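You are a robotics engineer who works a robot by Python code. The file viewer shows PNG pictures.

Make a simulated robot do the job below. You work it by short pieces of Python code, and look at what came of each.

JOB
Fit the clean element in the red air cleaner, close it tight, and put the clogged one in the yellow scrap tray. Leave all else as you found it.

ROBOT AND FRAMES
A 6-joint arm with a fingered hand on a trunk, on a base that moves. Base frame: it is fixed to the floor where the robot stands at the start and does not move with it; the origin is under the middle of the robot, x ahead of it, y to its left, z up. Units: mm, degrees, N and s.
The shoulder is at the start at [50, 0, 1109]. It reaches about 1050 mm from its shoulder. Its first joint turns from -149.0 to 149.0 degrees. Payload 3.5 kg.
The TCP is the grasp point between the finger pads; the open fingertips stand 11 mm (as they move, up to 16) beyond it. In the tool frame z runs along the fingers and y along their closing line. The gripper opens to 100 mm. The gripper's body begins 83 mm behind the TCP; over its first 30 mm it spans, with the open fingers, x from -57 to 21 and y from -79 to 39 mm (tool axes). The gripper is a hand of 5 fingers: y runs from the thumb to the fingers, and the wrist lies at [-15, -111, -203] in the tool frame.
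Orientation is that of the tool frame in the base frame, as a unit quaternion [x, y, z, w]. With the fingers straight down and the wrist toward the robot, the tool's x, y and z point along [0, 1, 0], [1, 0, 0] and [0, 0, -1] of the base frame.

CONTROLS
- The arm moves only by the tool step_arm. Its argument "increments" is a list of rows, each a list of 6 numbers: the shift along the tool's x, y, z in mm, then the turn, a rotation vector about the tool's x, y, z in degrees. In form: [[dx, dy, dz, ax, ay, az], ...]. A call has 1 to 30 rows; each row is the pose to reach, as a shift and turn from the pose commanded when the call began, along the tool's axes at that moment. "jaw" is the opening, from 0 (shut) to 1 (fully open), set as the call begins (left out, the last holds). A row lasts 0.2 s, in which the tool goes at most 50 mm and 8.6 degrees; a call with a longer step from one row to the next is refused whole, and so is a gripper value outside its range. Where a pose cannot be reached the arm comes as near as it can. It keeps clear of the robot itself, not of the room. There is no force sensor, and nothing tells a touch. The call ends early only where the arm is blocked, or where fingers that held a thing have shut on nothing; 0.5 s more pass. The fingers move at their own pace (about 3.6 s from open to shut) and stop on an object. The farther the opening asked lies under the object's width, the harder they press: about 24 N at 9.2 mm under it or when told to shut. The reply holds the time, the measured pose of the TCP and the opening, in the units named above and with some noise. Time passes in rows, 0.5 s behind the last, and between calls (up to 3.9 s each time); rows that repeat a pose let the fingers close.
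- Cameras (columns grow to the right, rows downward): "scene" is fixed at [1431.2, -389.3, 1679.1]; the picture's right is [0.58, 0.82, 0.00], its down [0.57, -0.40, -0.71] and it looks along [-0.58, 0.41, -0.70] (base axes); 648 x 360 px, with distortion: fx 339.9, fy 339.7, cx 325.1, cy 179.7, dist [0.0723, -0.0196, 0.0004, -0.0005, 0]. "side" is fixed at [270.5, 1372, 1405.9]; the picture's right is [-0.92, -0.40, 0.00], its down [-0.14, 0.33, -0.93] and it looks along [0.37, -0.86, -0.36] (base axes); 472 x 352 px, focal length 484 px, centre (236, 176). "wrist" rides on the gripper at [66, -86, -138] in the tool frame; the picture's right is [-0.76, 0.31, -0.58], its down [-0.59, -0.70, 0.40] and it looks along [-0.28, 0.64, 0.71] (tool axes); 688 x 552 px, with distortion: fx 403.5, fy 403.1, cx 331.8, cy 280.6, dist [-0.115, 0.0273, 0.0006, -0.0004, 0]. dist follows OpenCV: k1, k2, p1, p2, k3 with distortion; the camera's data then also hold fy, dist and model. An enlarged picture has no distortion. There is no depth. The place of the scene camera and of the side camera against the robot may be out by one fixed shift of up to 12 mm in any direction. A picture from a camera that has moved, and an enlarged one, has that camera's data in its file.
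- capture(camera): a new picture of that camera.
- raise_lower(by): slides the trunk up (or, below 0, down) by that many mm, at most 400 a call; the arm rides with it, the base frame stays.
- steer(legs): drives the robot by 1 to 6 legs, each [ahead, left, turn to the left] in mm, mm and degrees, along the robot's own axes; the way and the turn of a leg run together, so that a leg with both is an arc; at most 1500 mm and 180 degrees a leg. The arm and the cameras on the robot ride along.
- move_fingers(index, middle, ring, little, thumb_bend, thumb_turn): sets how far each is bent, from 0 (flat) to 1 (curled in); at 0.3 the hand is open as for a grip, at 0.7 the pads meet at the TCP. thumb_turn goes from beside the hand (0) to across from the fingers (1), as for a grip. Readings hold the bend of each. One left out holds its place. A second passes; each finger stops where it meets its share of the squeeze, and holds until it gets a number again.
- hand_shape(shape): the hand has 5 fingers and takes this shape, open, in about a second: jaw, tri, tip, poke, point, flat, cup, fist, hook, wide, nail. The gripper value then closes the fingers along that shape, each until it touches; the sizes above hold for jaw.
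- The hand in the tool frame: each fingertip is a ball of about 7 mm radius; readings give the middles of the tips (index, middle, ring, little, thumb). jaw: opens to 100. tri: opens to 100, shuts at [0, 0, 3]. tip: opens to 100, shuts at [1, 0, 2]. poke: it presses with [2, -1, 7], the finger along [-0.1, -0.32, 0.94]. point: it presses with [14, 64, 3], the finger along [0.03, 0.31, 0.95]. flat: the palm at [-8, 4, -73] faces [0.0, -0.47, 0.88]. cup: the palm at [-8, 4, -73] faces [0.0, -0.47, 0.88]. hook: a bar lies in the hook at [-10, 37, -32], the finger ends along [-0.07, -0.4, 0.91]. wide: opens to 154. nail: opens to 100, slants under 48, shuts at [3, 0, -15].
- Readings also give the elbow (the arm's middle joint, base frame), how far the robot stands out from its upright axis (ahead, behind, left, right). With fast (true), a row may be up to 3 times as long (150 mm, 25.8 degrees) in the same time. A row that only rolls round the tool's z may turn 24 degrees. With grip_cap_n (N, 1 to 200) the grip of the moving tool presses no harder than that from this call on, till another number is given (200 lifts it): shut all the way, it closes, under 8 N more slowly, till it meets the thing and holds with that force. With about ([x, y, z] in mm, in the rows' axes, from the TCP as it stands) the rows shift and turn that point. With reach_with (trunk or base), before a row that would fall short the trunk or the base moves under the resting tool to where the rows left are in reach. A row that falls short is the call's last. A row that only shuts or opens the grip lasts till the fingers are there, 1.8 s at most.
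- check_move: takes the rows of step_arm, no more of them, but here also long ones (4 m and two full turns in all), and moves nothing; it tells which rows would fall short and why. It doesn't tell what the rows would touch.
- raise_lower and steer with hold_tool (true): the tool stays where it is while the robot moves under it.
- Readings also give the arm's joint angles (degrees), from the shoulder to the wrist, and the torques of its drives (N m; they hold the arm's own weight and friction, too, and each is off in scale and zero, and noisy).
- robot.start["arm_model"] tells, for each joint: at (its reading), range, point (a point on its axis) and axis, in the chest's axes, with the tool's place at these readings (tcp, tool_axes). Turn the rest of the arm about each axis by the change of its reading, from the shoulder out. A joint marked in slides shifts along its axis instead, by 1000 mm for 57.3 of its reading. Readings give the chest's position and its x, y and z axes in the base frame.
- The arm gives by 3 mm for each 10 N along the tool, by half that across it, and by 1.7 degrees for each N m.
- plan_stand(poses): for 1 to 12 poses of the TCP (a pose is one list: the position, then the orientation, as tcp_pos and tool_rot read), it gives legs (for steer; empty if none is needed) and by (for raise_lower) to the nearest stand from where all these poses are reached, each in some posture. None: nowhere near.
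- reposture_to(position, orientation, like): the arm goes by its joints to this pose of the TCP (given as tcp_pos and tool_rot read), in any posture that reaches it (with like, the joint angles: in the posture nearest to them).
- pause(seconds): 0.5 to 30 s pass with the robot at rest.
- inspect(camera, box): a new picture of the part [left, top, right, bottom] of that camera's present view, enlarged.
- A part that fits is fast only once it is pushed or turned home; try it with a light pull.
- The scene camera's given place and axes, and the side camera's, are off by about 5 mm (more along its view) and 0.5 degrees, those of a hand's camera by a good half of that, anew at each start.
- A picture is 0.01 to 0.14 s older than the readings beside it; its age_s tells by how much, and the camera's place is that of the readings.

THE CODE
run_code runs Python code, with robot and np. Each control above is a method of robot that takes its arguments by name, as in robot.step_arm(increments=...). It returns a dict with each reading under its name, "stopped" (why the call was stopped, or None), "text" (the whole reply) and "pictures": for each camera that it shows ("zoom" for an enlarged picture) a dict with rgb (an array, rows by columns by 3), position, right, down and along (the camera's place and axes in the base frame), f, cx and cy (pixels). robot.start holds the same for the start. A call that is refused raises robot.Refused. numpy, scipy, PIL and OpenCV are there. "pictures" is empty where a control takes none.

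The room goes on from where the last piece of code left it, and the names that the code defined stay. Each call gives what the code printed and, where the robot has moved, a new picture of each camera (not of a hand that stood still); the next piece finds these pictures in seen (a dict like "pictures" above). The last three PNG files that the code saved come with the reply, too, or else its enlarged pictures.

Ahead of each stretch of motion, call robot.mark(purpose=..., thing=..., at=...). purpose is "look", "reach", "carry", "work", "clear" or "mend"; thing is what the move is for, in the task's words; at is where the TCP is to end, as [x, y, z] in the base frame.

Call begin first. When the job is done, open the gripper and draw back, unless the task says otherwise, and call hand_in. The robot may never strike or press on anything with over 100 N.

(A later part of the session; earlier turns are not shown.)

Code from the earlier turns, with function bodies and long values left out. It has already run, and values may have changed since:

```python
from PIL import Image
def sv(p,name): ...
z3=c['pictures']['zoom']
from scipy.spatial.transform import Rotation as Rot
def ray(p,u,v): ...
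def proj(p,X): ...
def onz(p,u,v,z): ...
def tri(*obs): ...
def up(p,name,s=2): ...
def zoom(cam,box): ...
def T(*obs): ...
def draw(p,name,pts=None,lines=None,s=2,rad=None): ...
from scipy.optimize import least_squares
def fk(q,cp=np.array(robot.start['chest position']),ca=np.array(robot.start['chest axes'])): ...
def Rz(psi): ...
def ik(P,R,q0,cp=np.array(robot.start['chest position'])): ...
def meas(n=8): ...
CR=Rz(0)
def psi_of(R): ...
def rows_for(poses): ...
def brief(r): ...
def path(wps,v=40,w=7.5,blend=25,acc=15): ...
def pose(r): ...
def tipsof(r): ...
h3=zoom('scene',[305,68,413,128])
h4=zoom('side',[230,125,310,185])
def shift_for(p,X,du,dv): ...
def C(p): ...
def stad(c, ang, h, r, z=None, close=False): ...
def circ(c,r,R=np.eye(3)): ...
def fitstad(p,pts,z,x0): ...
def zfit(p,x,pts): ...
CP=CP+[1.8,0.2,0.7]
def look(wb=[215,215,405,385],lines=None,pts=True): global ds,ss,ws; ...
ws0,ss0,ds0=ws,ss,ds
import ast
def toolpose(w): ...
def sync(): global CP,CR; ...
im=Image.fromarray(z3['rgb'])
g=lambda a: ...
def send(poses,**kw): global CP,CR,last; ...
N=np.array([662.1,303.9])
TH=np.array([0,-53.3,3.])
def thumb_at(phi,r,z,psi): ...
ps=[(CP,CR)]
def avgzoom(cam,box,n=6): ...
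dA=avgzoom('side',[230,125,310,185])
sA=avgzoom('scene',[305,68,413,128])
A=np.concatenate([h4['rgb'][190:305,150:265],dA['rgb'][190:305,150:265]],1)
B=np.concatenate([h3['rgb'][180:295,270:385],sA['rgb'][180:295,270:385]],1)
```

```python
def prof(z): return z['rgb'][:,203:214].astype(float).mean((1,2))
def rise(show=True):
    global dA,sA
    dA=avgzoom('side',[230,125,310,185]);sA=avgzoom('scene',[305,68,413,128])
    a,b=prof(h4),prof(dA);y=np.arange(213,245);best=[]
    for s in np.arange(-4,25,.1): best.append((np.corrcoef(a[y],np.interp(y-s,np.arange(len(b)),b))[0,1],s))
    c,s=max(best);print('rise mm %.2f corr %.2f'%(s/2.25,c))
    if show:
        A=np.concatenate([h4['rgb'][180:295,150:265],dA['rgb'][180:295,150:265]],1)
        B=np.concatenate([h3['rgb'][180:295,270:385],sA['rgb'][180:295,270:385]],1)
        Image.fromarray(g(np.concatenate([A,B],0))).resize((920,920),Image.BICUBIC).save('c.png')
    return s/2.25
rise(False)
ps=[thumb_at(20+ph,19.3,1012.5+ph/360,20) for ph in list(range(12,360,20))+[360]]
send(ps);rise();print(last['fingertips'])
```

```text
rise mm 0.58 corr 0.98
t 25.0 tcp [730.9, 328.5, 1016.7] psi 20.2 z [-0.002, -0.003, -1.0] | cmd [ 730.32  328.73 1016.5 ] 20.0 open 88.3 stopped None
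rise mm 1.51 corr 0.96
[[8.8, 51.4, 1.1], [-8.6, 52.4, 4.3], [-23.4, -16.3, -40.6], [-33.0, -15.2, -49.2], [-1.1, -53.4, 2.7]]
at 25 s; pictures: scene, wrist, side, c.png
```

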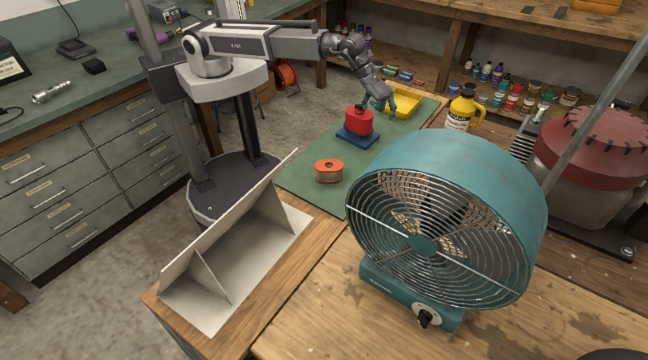

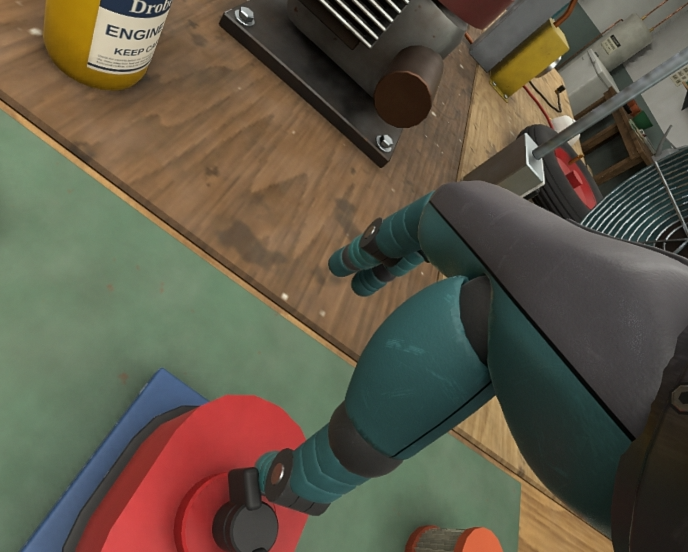

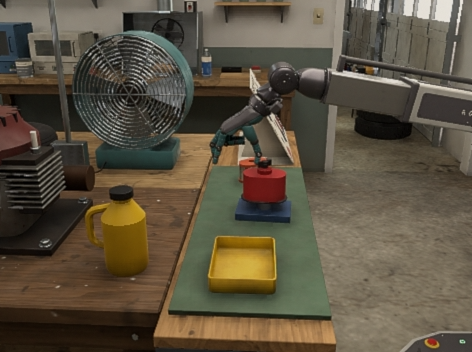

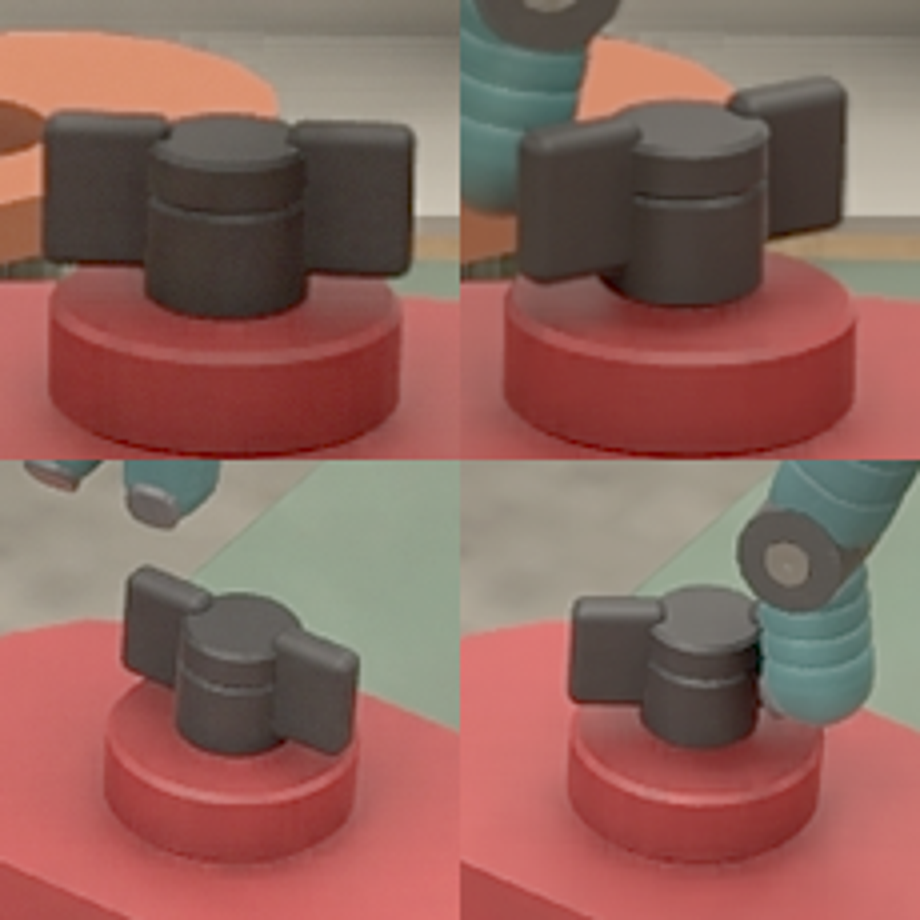

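```python
zz=1013.5;prev=1.51
for k in range(3):
    ps=[thumb_at(20+ph,19.3,zz+ph/360,20) for ph in list(range(12,360,20))+[360]]
    robot.mark(purpose='work',thing='wing nut of the red air cleaner',at=ps[-1][0].tolist())
    send(ps);zz+=1;h=rise()
    if not .8<h-prev<1.2: break
    prev=h
```

```text
t 29.6 tcp [730.8, 327.2, 1017.3] psi 20.5 z [-0.003, -0.005, -1.0] | cmd [ 730.32  328.73 1017.5 ] 20.0 open 90.1 stopped None
rise mm 2.40 corr 0.96
t 34.0 tcp [730.6, 328.8, 1018.8] psi 20.1 z [-0.004, -0.002, -1.0] | cmd [ 730.32  328.73 1018.5 ] 20.0 open 88.7 stopped None
rise mm 2.98 corr 0.97
at 34 s; pictures: scene, wrist, side, c.png
```

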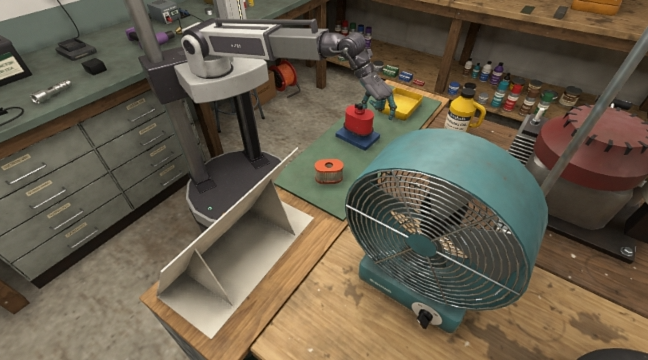

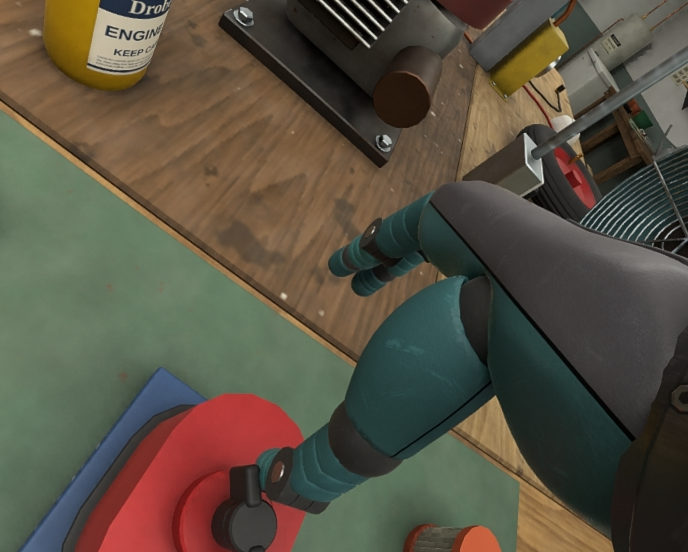

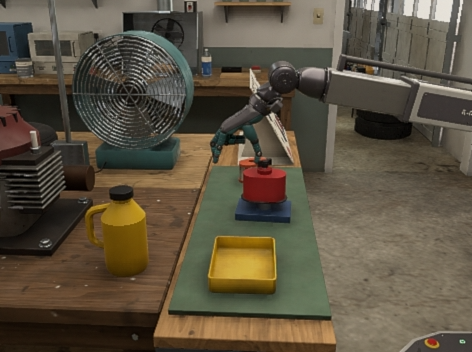

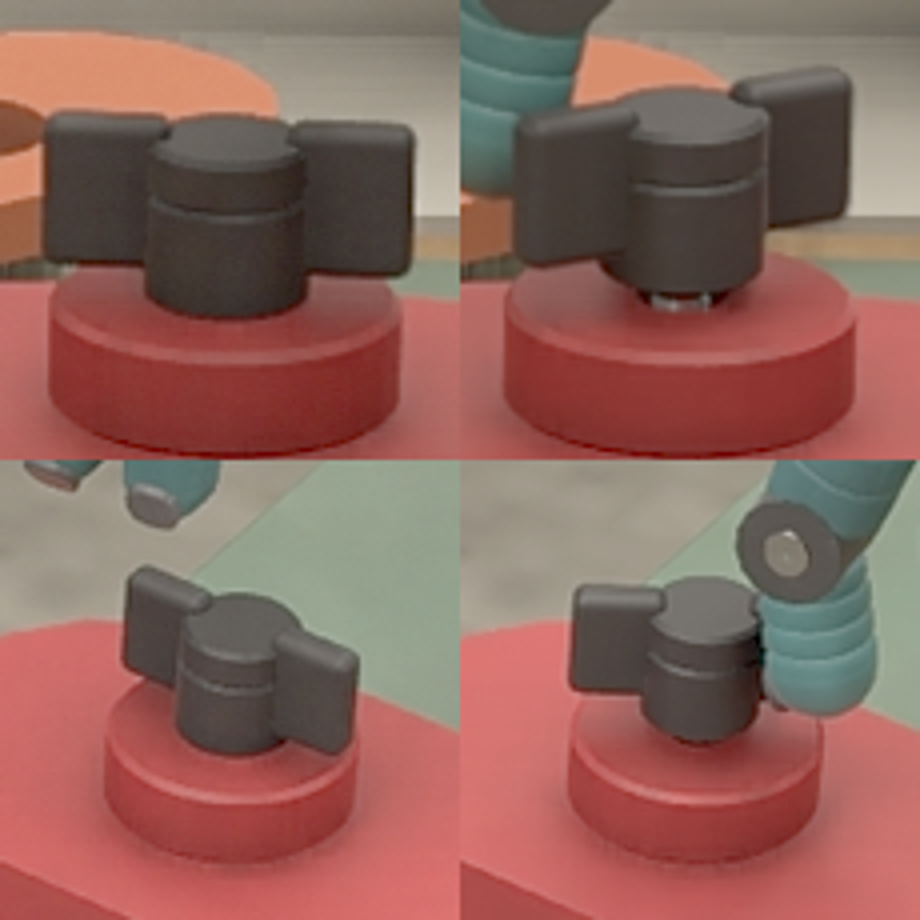

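```python
def nutlines(c,ang,Rt=np.eye(3)):
    R=Rt@Rot.from_euler('z',ang,degrees=True).as_matrix();c=np.array(c,float);L=[]
    for s in (1,-1):
        for z in (3.8,19.5): L.append(np.array([[6.5*s,2.5,z],[19.5*s,2.5,z],[19.5*s,-2.5,z],[6.5*s,-2.5,z],[6.5*s,2.5,z]]))
        for y in (2.5,-2.5): L.append(np.array([[19.5*s,y,3.8],[19.5*s,y,19.5]]))
    L+=[circ([0,0,0],8.5),circ([0,0,18],8.5)]
    return [l@R.T+c for l in L]
ws=zoom('wrist',[170,382,360,552])
L=nutlines([662.3,304.8,1002],49)
def crop(p,box):
    q=dict(p);q['rgb']=g(p['rgb'][box[1]:box[3],box[0]:box[2]]);q['cx']=p['cx']-box[0];q['cy']=p['cy']-box[1];return q
draw(crop(dA,[150,180,265,295]),'a.png',lines=L,s=6);draw(crop(sA,[270,180,385,295]),'b.png',lines=L,s=6);draw(ws,'c.png',lines=L)
```

```text
at 34 s; pictures: a.png, b.png, c.png
```

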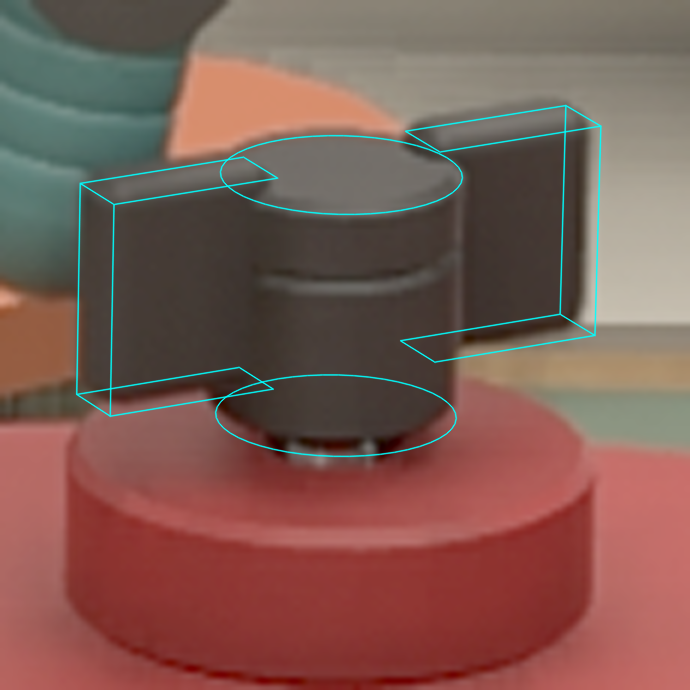

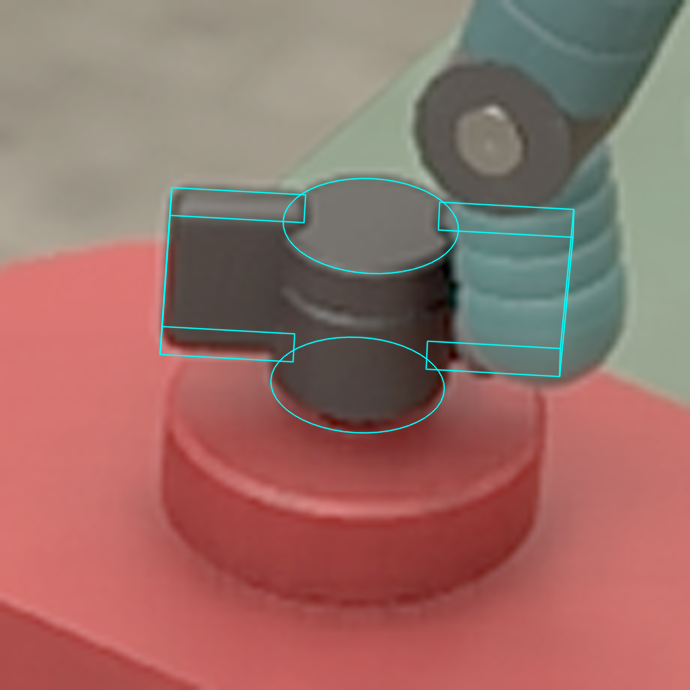

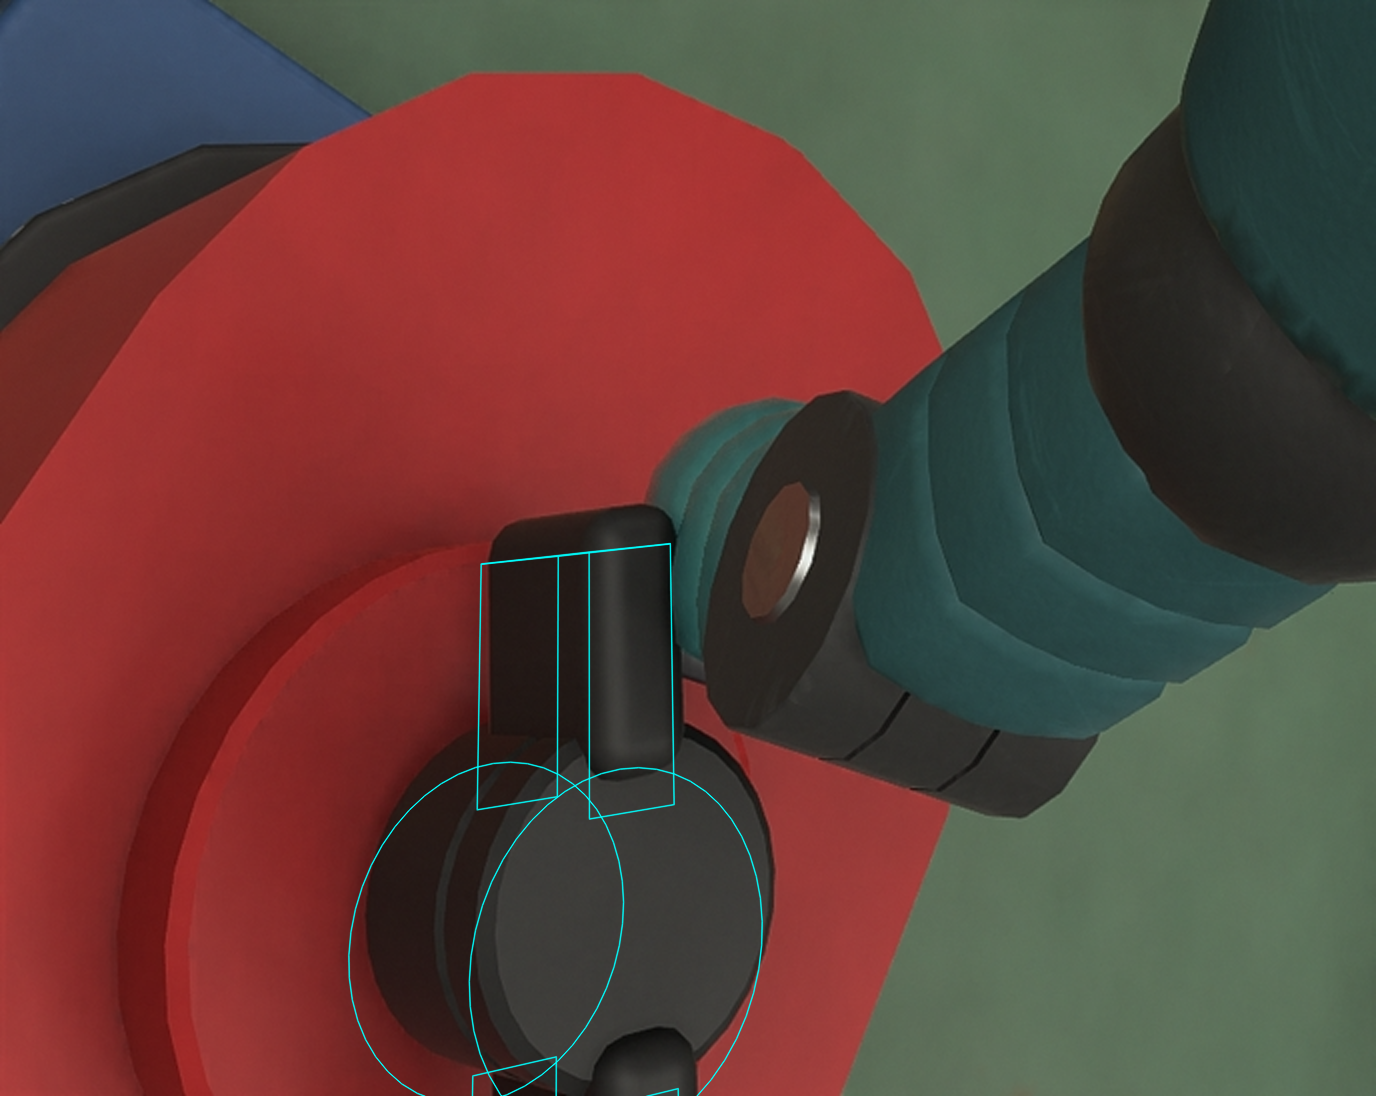

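```python
G=np.array([662.9,303.9,1017.5])
robot.mark(purpose='reach',thing='wing nut of the red air cleaner',at=G.tolist())
ps=path([[744,327,1046,14],[G[0],G[1],1046,-41],[*G,-41]],v=16,w=8,acc=12,blend=12)
print(len(ps))
send(ps[:2]);send(ps[2:],jaw=0.32)
look([215,260,405,430],pts=False,lines=nutlines([662.2,304.8,1002.5],49))
```

```text
11
t 35.2 tcp [739.3, 327.8, 1041.5] psi 15.2 z [0.001, 0.002, -1.0] | cmd [ 740.14  327.27 1039.33] 15.1 open 90.3 stopped None
t 37.2 tcp [664.5, 303.1, 1018.6] psi -41.0 z [0.003, -0.003, -1.0] | cmd [ 662.9  303.9 1017.5] -41.0 open 32.3 stopped None
[[8.7, 23.3, 4.1], [-8.5, 22.7, 4.4], [-24.0, -17.0, -41.0], [-32.2, -16.0, -49.0], [-0.1, -24.0, 2.4]] [0.41, 16.73, -0.73, 4.69, -0.31, 0.32, -0.1]
at 37 s; pictures: scene, wrist, side, a.png, b.png, c.png
```

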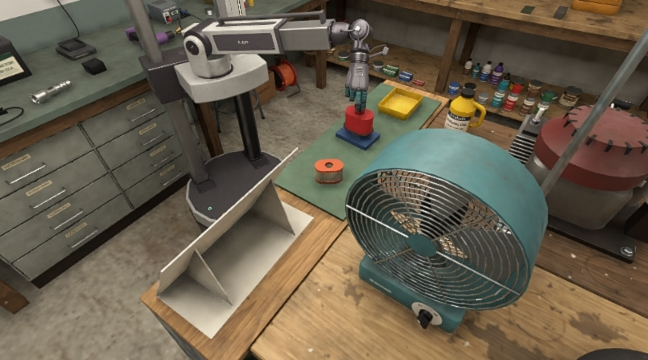

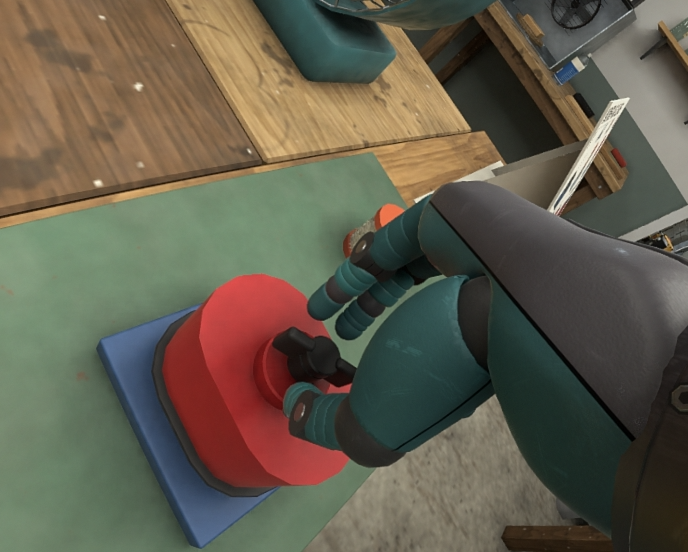

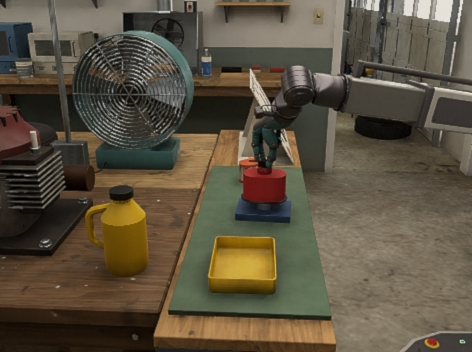

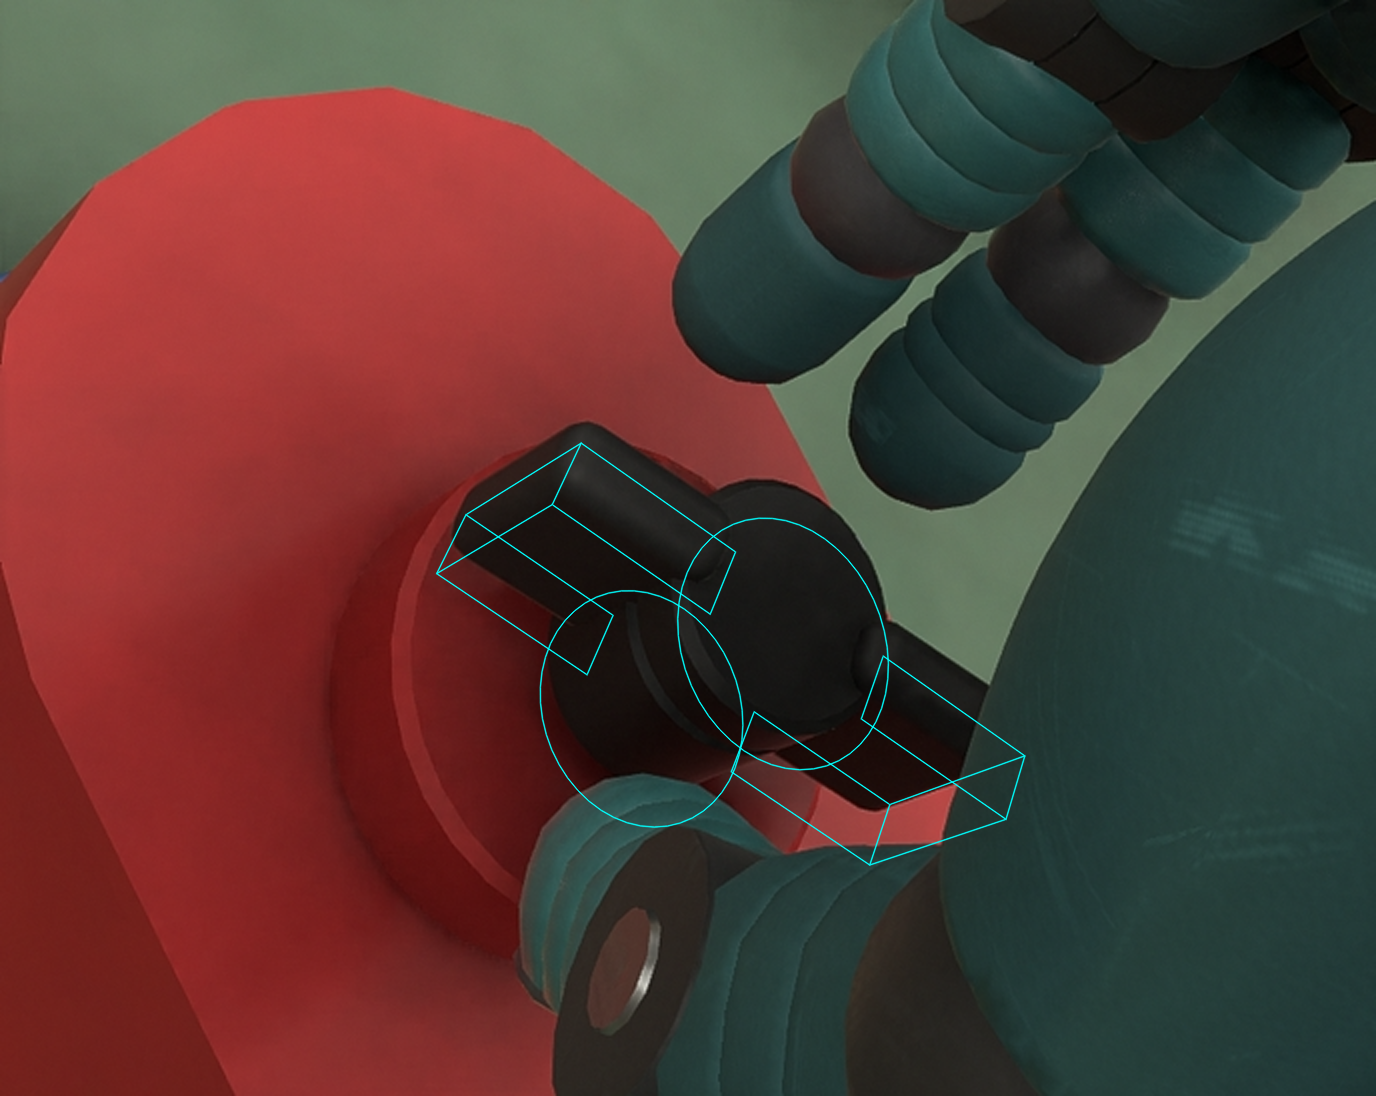

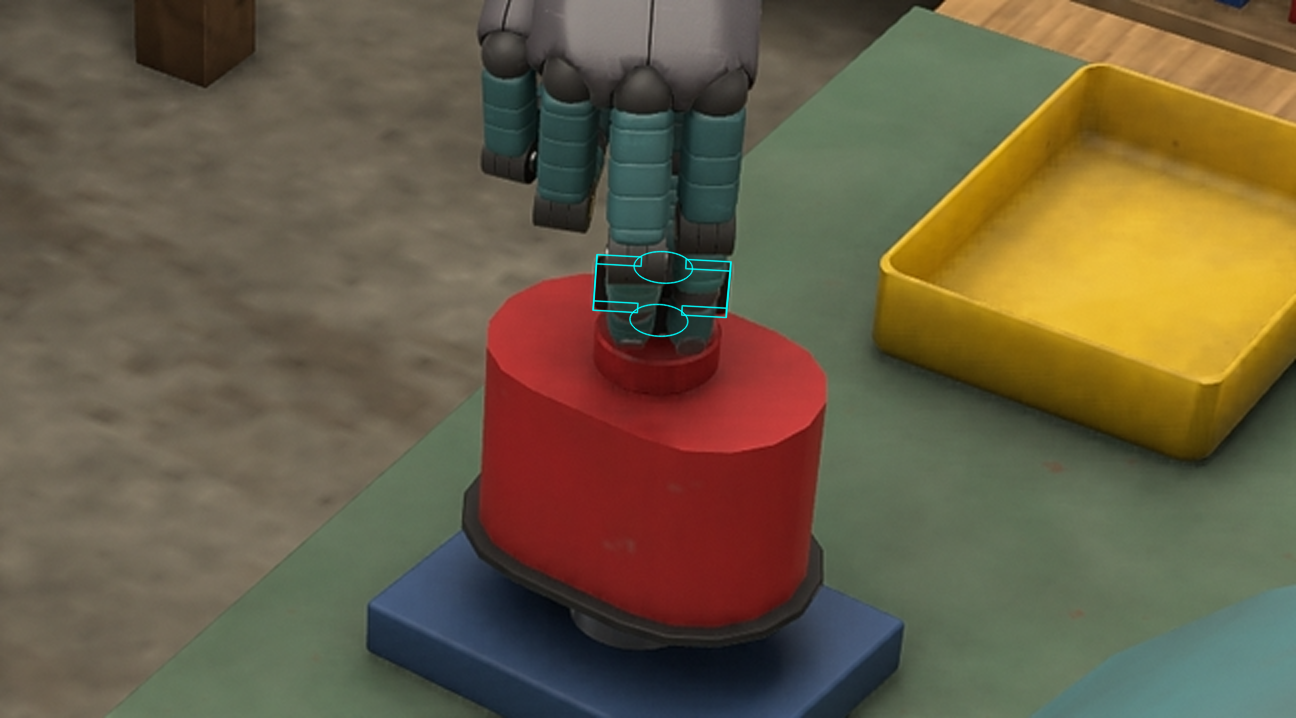

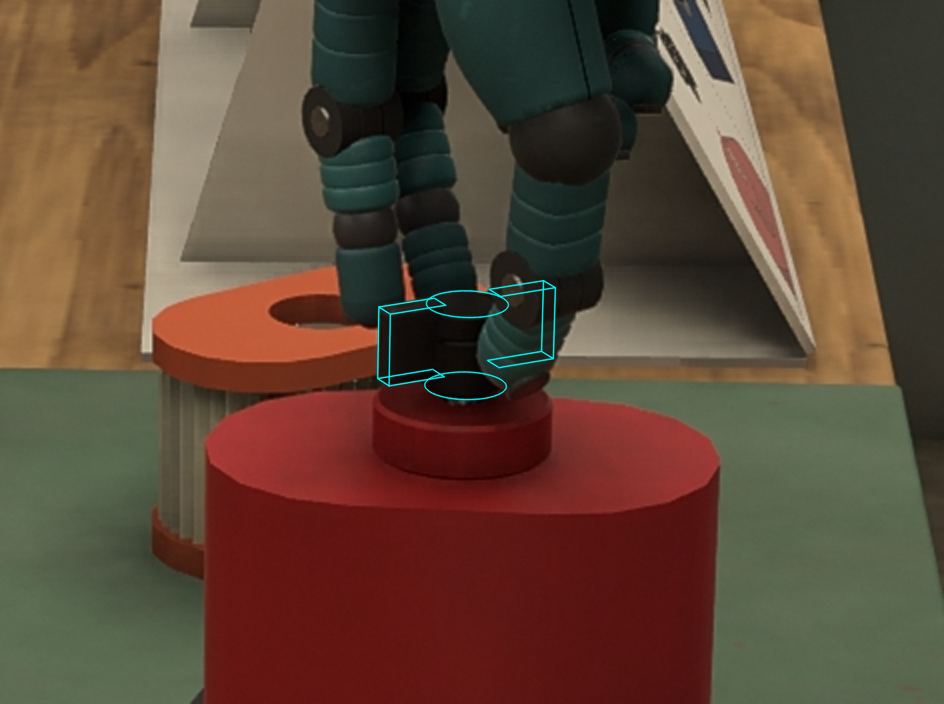

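```python
G=CP+CR@np.array([0,-1.5,0.3])
send([(G,CR)]*5,jaw=0,grip_cap_n=10);print(last['fingertips'])
wn0=zoom('wrist',[215,260,405,430]);Wn0=robot.capture(camera='wrist')['pictures']['wrist'];Gn0=(CP.copy(),CR.copy())
robot.mark(purpose='carry',thing='wing nut of the red air cleaner',at=[668,165,891])
send([(G+[0,0,2],Rz(-39.5)),(G+[0,0,4.5],Rz(-38))])
rise();ws=zoom('wrist',[215,260,405,430]);up(wn0,'a.png',1);up(ws,'b.png',1);print(last['fingertips'])
```

```text
t 38.7 tcp [660.9, 302.7, 1017.0] psi -41.0 z [0.003, -0.001, -1.0] | cmd [ 661.77  304.88 1017.2 ] -41.0 open 14.6 stopped None
[[8.8, 14.4, 2.7], [-9.1, 11.9, 4.1], [-24.3, -16.7, -42.5], [-32.7, -16.1, -50.3], [-0.1, -15.1, 2.9]]
t 39.6 tcp [661.2, 304.6, 1020.3] psi -37.9 z [-0.002, -0.001, -1.0] | cmd [ 661.77  304.88 1021.7 ] -38.0 open 11.5 stopped None
rise mm -1.78 corr 0.71
[[7.6, 12.2, 3.6], [-8.8, 12.1, 3.4], [-22.8, -20.7, -51.2], [-30.7, -18.0, -60.6], [-0.3, -14.4, 2.9]]
at 40 s; pictures: scene, wrist, side, c.png, a.png, b.png
```

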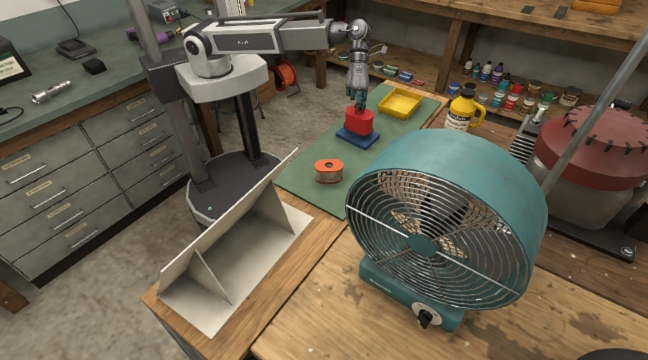

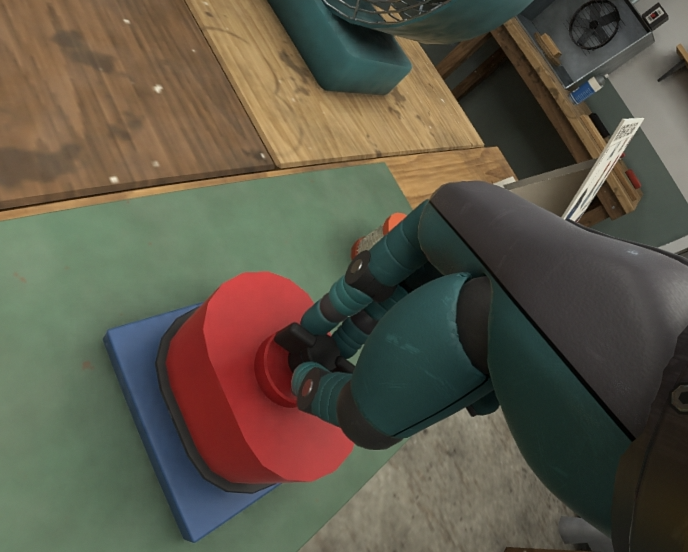

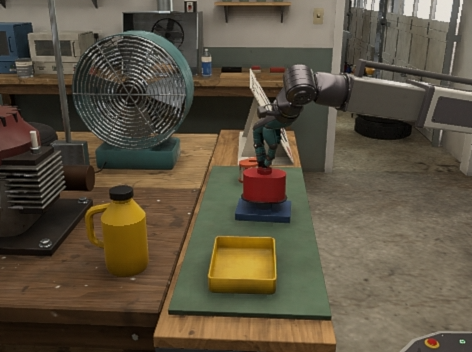

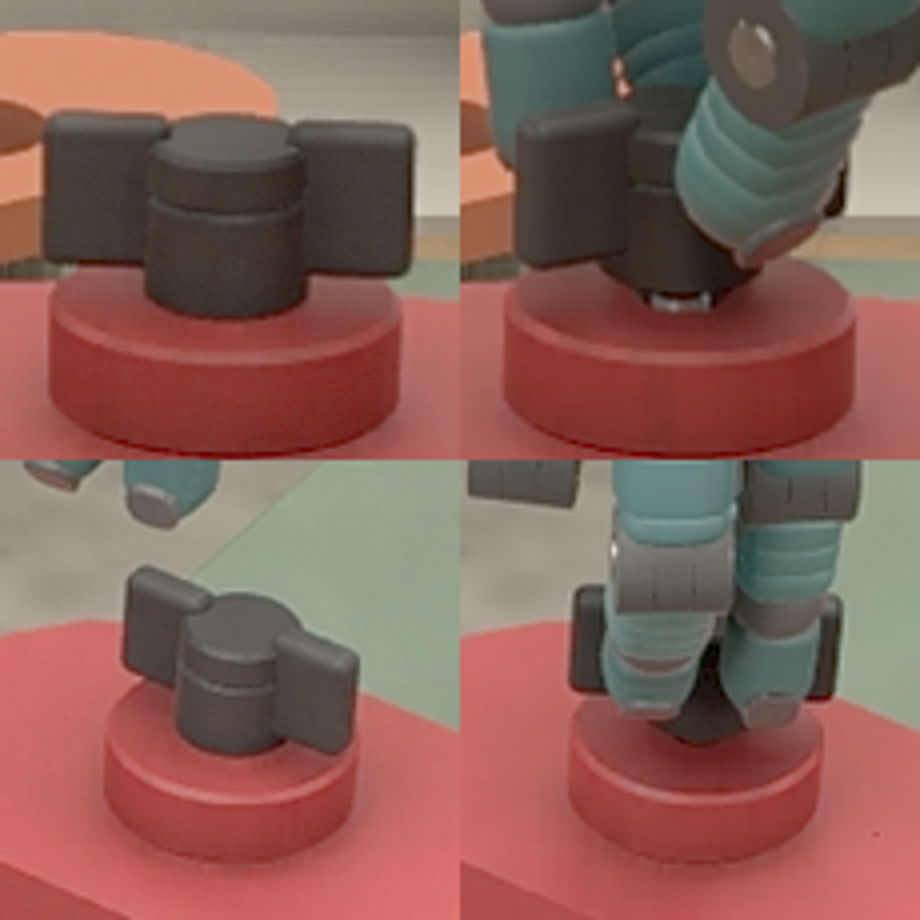

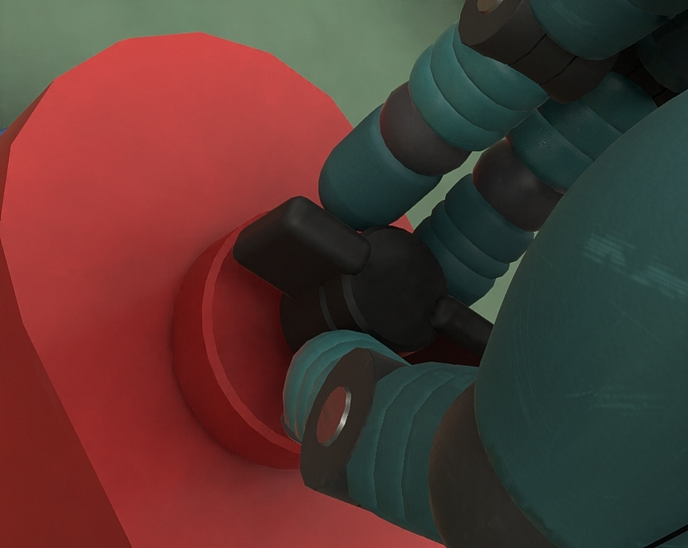

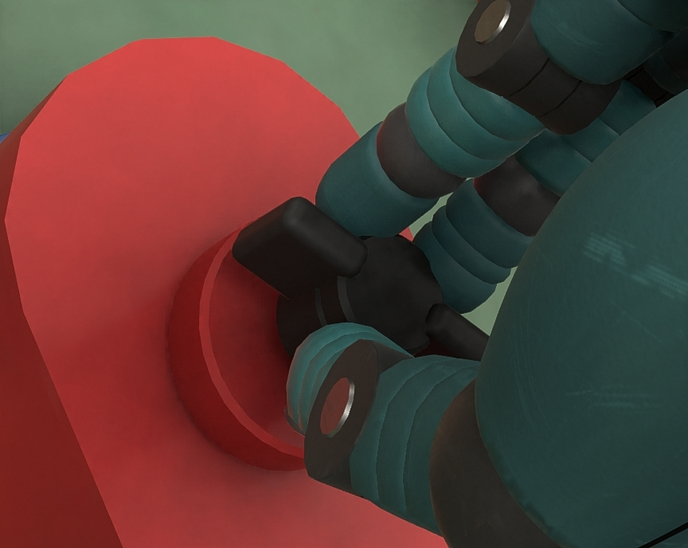

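```python
robot.mark(purpose='work',thing='wing nut of the red air cleaner',at=[662.5,304.6,1020.5])
send(path([[662.5,304.6,1020.5,20]],w=8.3,acc=25))
rise();ws=zoom('wrist',[215,260,405,430]);up(ws,'b.png',1);print(last['fingertips'])
```

```text
t 41.8 tcp [661.4, 304.2, 1020.6] psi 20.2 z [0.005, 0.004, -1.0] | cmd [ 662.5  304.6 1020.5] 20.0 open 8.4 stopped None
rise mm 3.16 corr 0.94
[[9.2, 11.2, 2.0], [-9.9, 9.9, 4.4], [-22.6, -19.0, -55.0], [-32.0, -16.2, -62.7], [1.0, -14.0, 2.9]]
at 42 s; pictures: scene, wrist, side, c.png, b.png
```

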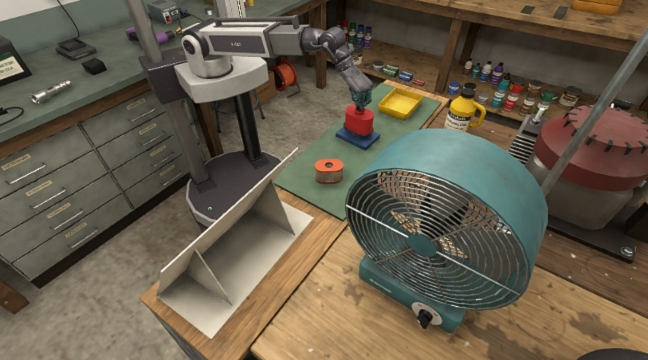

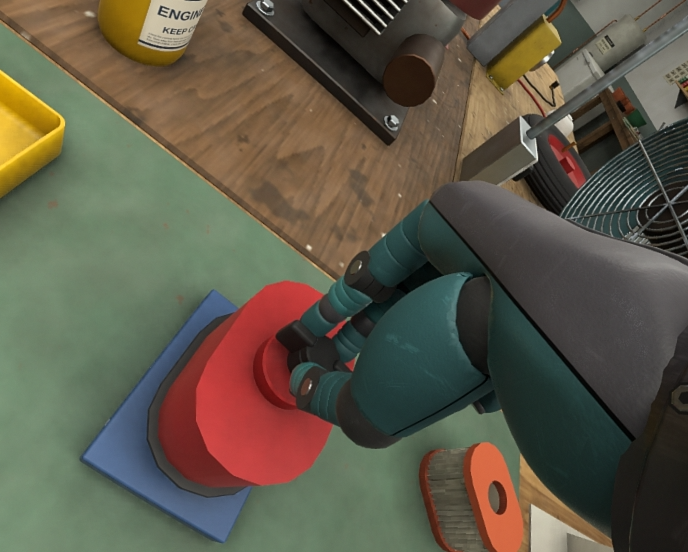

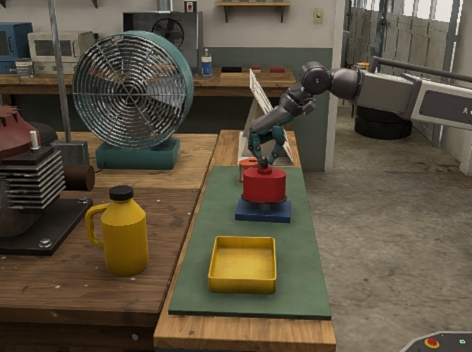

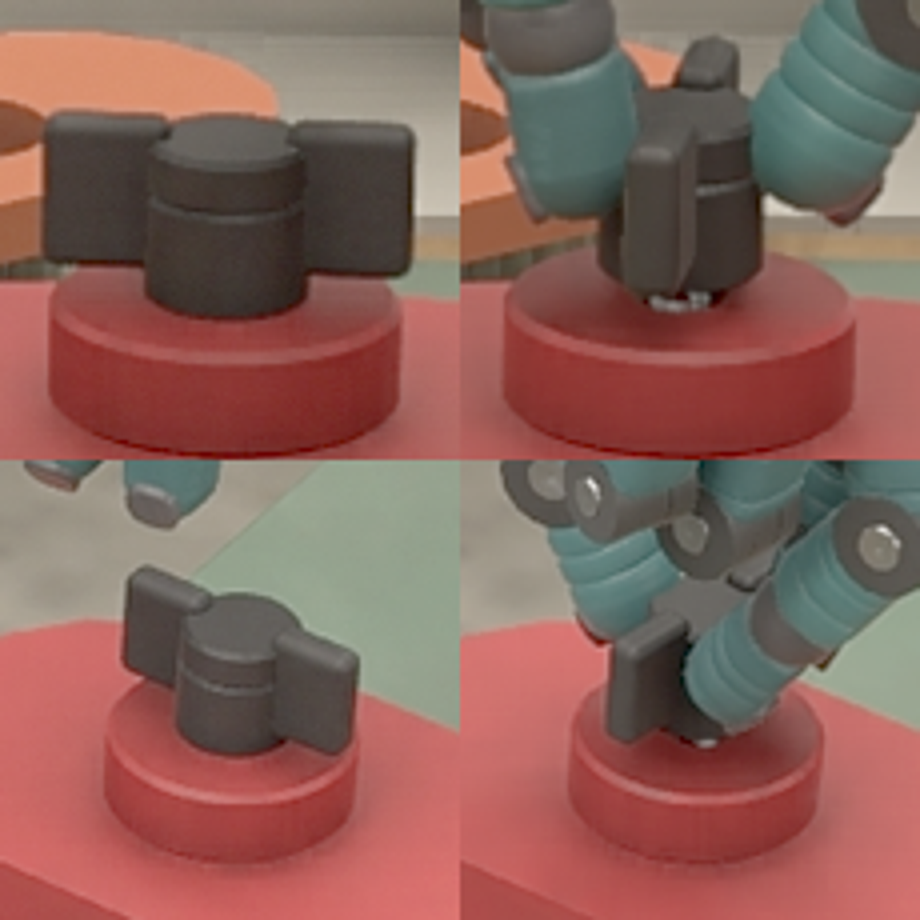

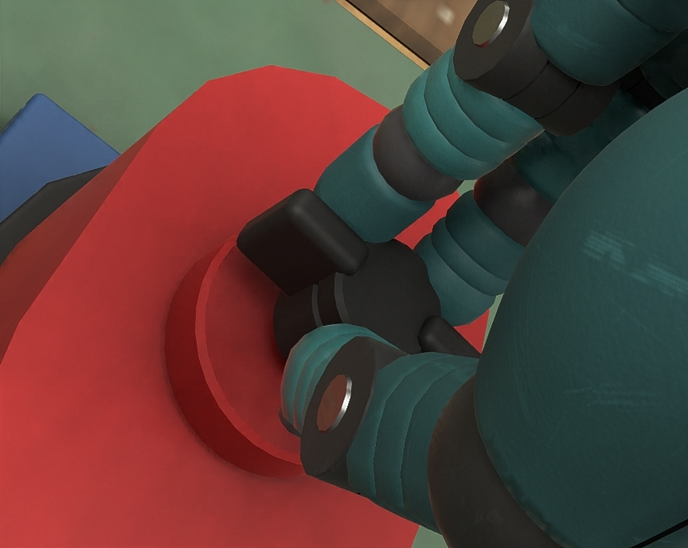

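```python
robot.mark(purpose='work',thing='wing nut of the red air cleaner',at=[662.2,304.3,1020.8])
send(path([[662.2,304.3,1020.8,84]],w=8.3,acc=25))
rise();ws=zoom('wrist',[215,260,405,430]);print(last['fingertips'])
draw(ws,'b.png',lines=nutlines([662.2,304.8,1003],158))
```

```text
t 43.9 tcp [662.8, 303.3, 1019.7] psi 84.3 z [0.006, 0.004, -1.0] | cmd [ 662.2  304.3 1020.8] 84.0 open 8.9 stopped None
rise mm 2.80 corr 0.40
[[9.2, 11.2, 2.0], [-8.6, 10.6, 4.0], [-22.6, -19.0, -55.0], [-32.0, -16.2, -62.7], [0.2, -14.1, 3.2]]
at 44 s; pictures: scene, wrist, side, c.png, b.png
```

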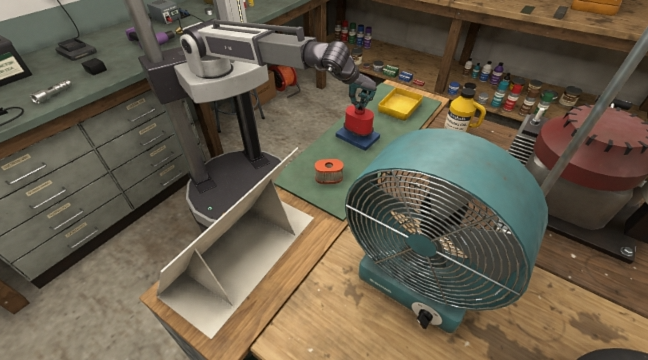

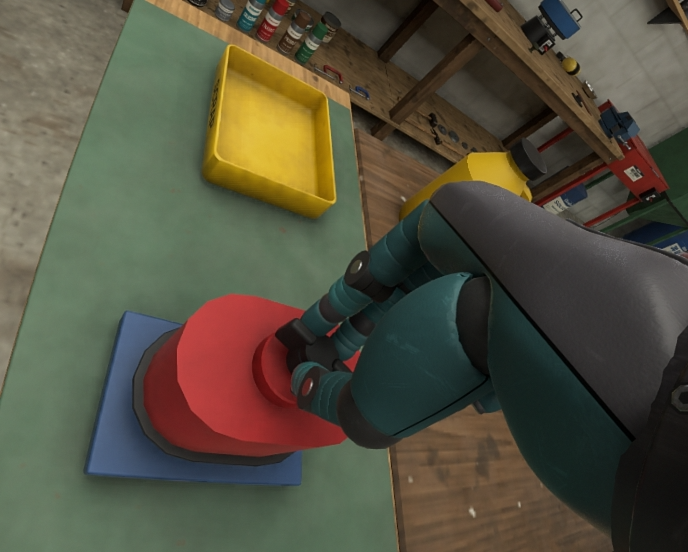

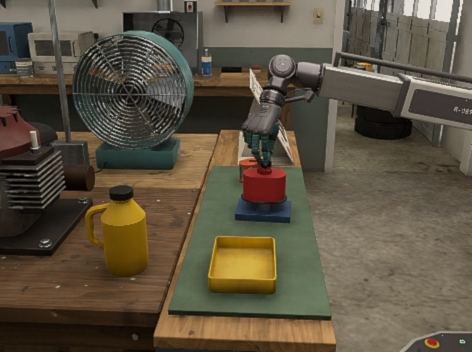

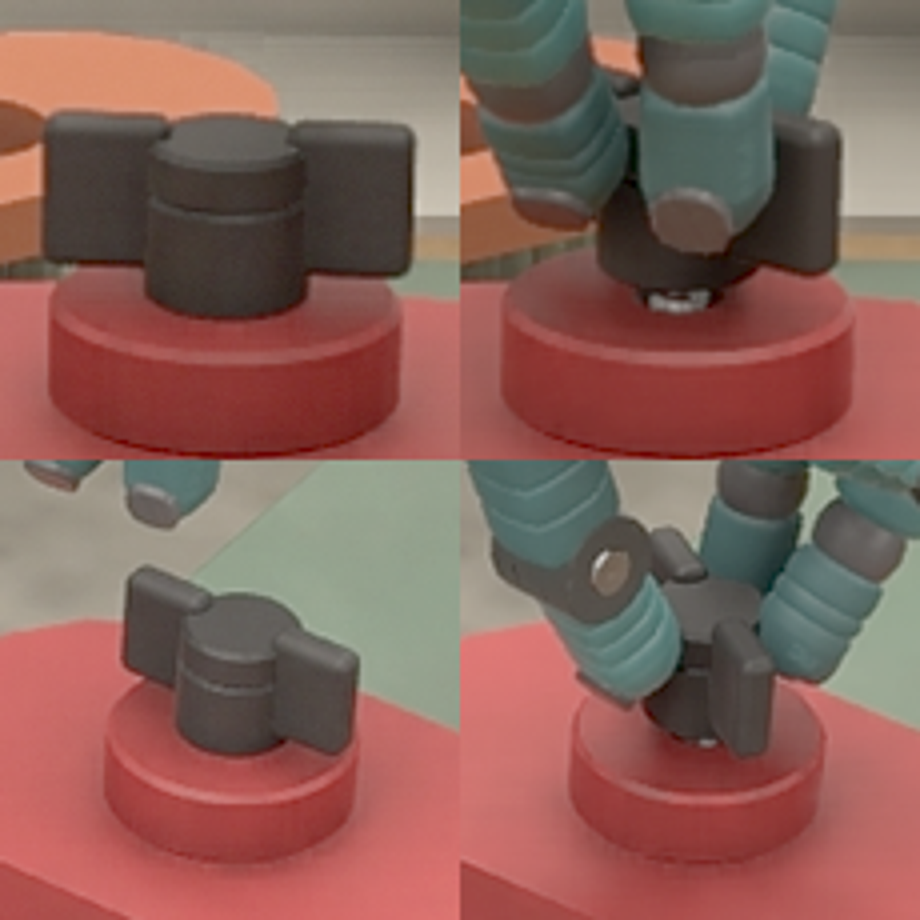

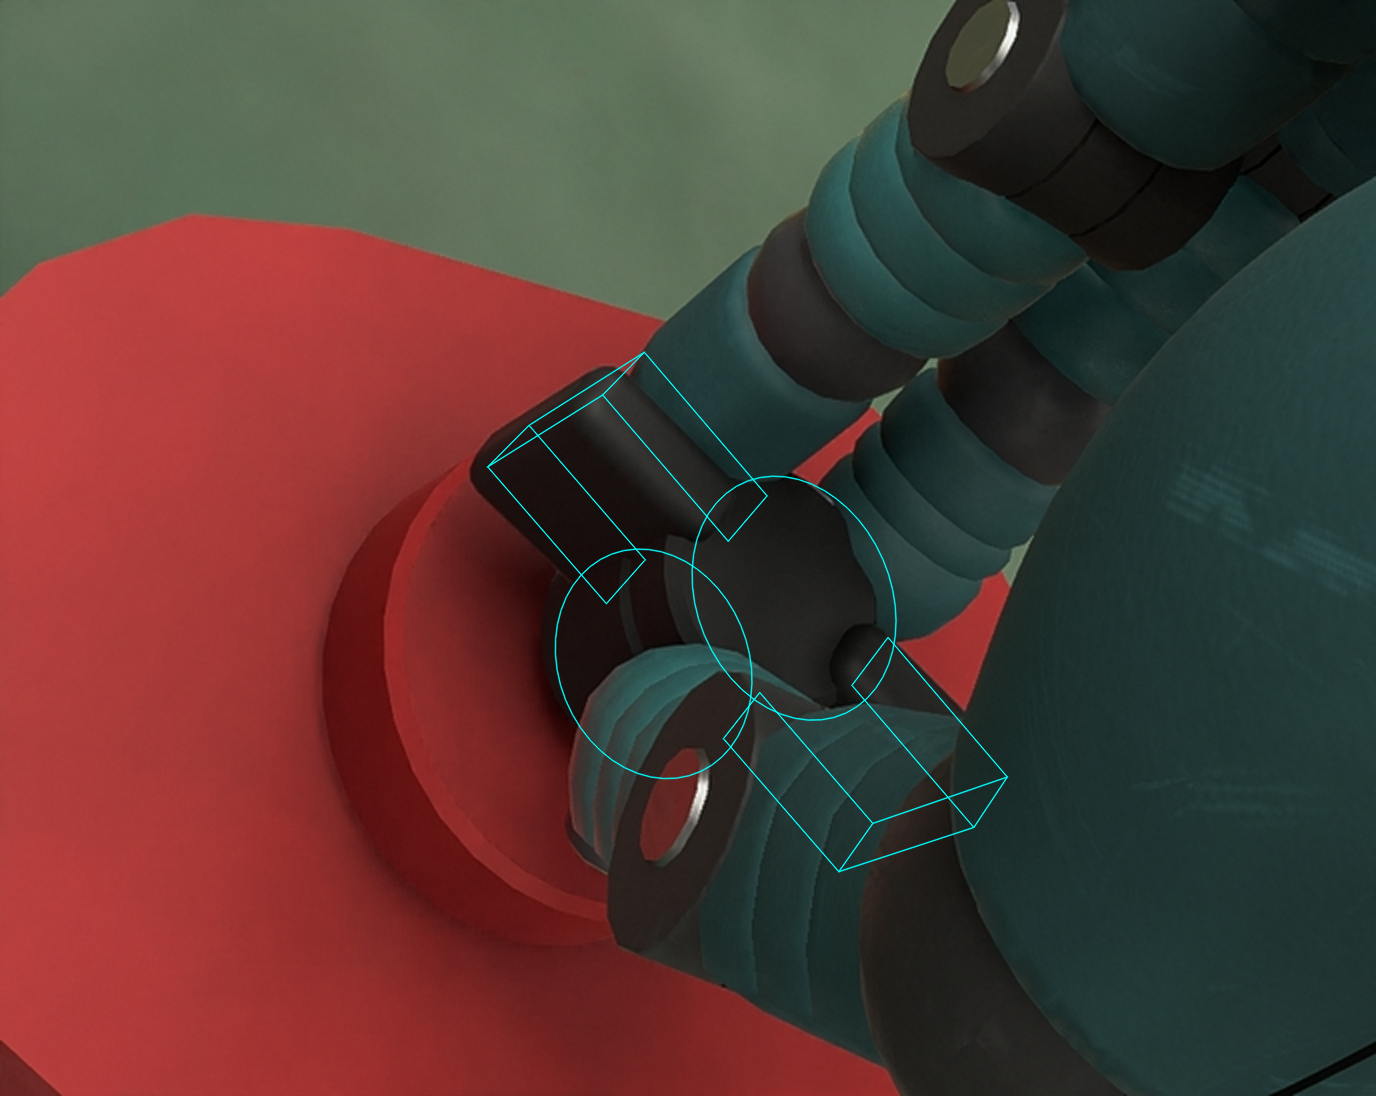

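```python
N=np.array([662.7,304.5])
ps=[(CP,CR)]
for k,(r_,ph) in enumerate(zip([50,45,40,35,30,26,23,20.5,19],[264,265,266,268,271,275,281,289,298])):
    ps.append(thumb_at(ph,r_,1017.3-.25*k,84-(k+1)*64/9))
for ph in (311,328,346,364,380): ps.append(thumb_at(ph,18,1015.3,20))
robot.mark(purpose='work',thing='wing nut of the red air cleaner',at=ps[-1][0].tolist())
send(ps,jaw=0.9,grip_cap_n=200);prev=rise();zz=1015.3
for k in range(2):
    ps=[thumb_at(20+ph,18,zz+ph/360,20) for ph in list(range(12,360,20))+[360]]
    send(ps);zz+=1;h=rise()
    if not .75<h-prev<1.2: break
    prev=h
```

```text
t 49.2 tcp [730.0, 329.5, 1017.6] psi 20.4 z [-0.002, -0.003, -1.0] | cmd [ 729.7   328.89 1018.3 ] 20.0 open 87.4 stopped None
rise mm 3.42 corr 0.97
t 54.1 tcp [729.7, 328.7, 1019.9] psi 20.4 z [-0.001, -0.002, -1.0] | cmd [ 729.7   328.89 1019.3 ] 20.0 open 89.0 stopped None
rise mm 4.36 corr 0.97
t 59.0 tcp [731.0, 327.4, 1019.8] psi 20.0 z [0.002, -0.001, -1.0] | cmd [ 729.7   328.89 1020.3 ] 20.0 open 89.0 stopped None
rise mm 4.71 corr 0.96
at 59 s; pictures: scene, wrist, side, c.png
```

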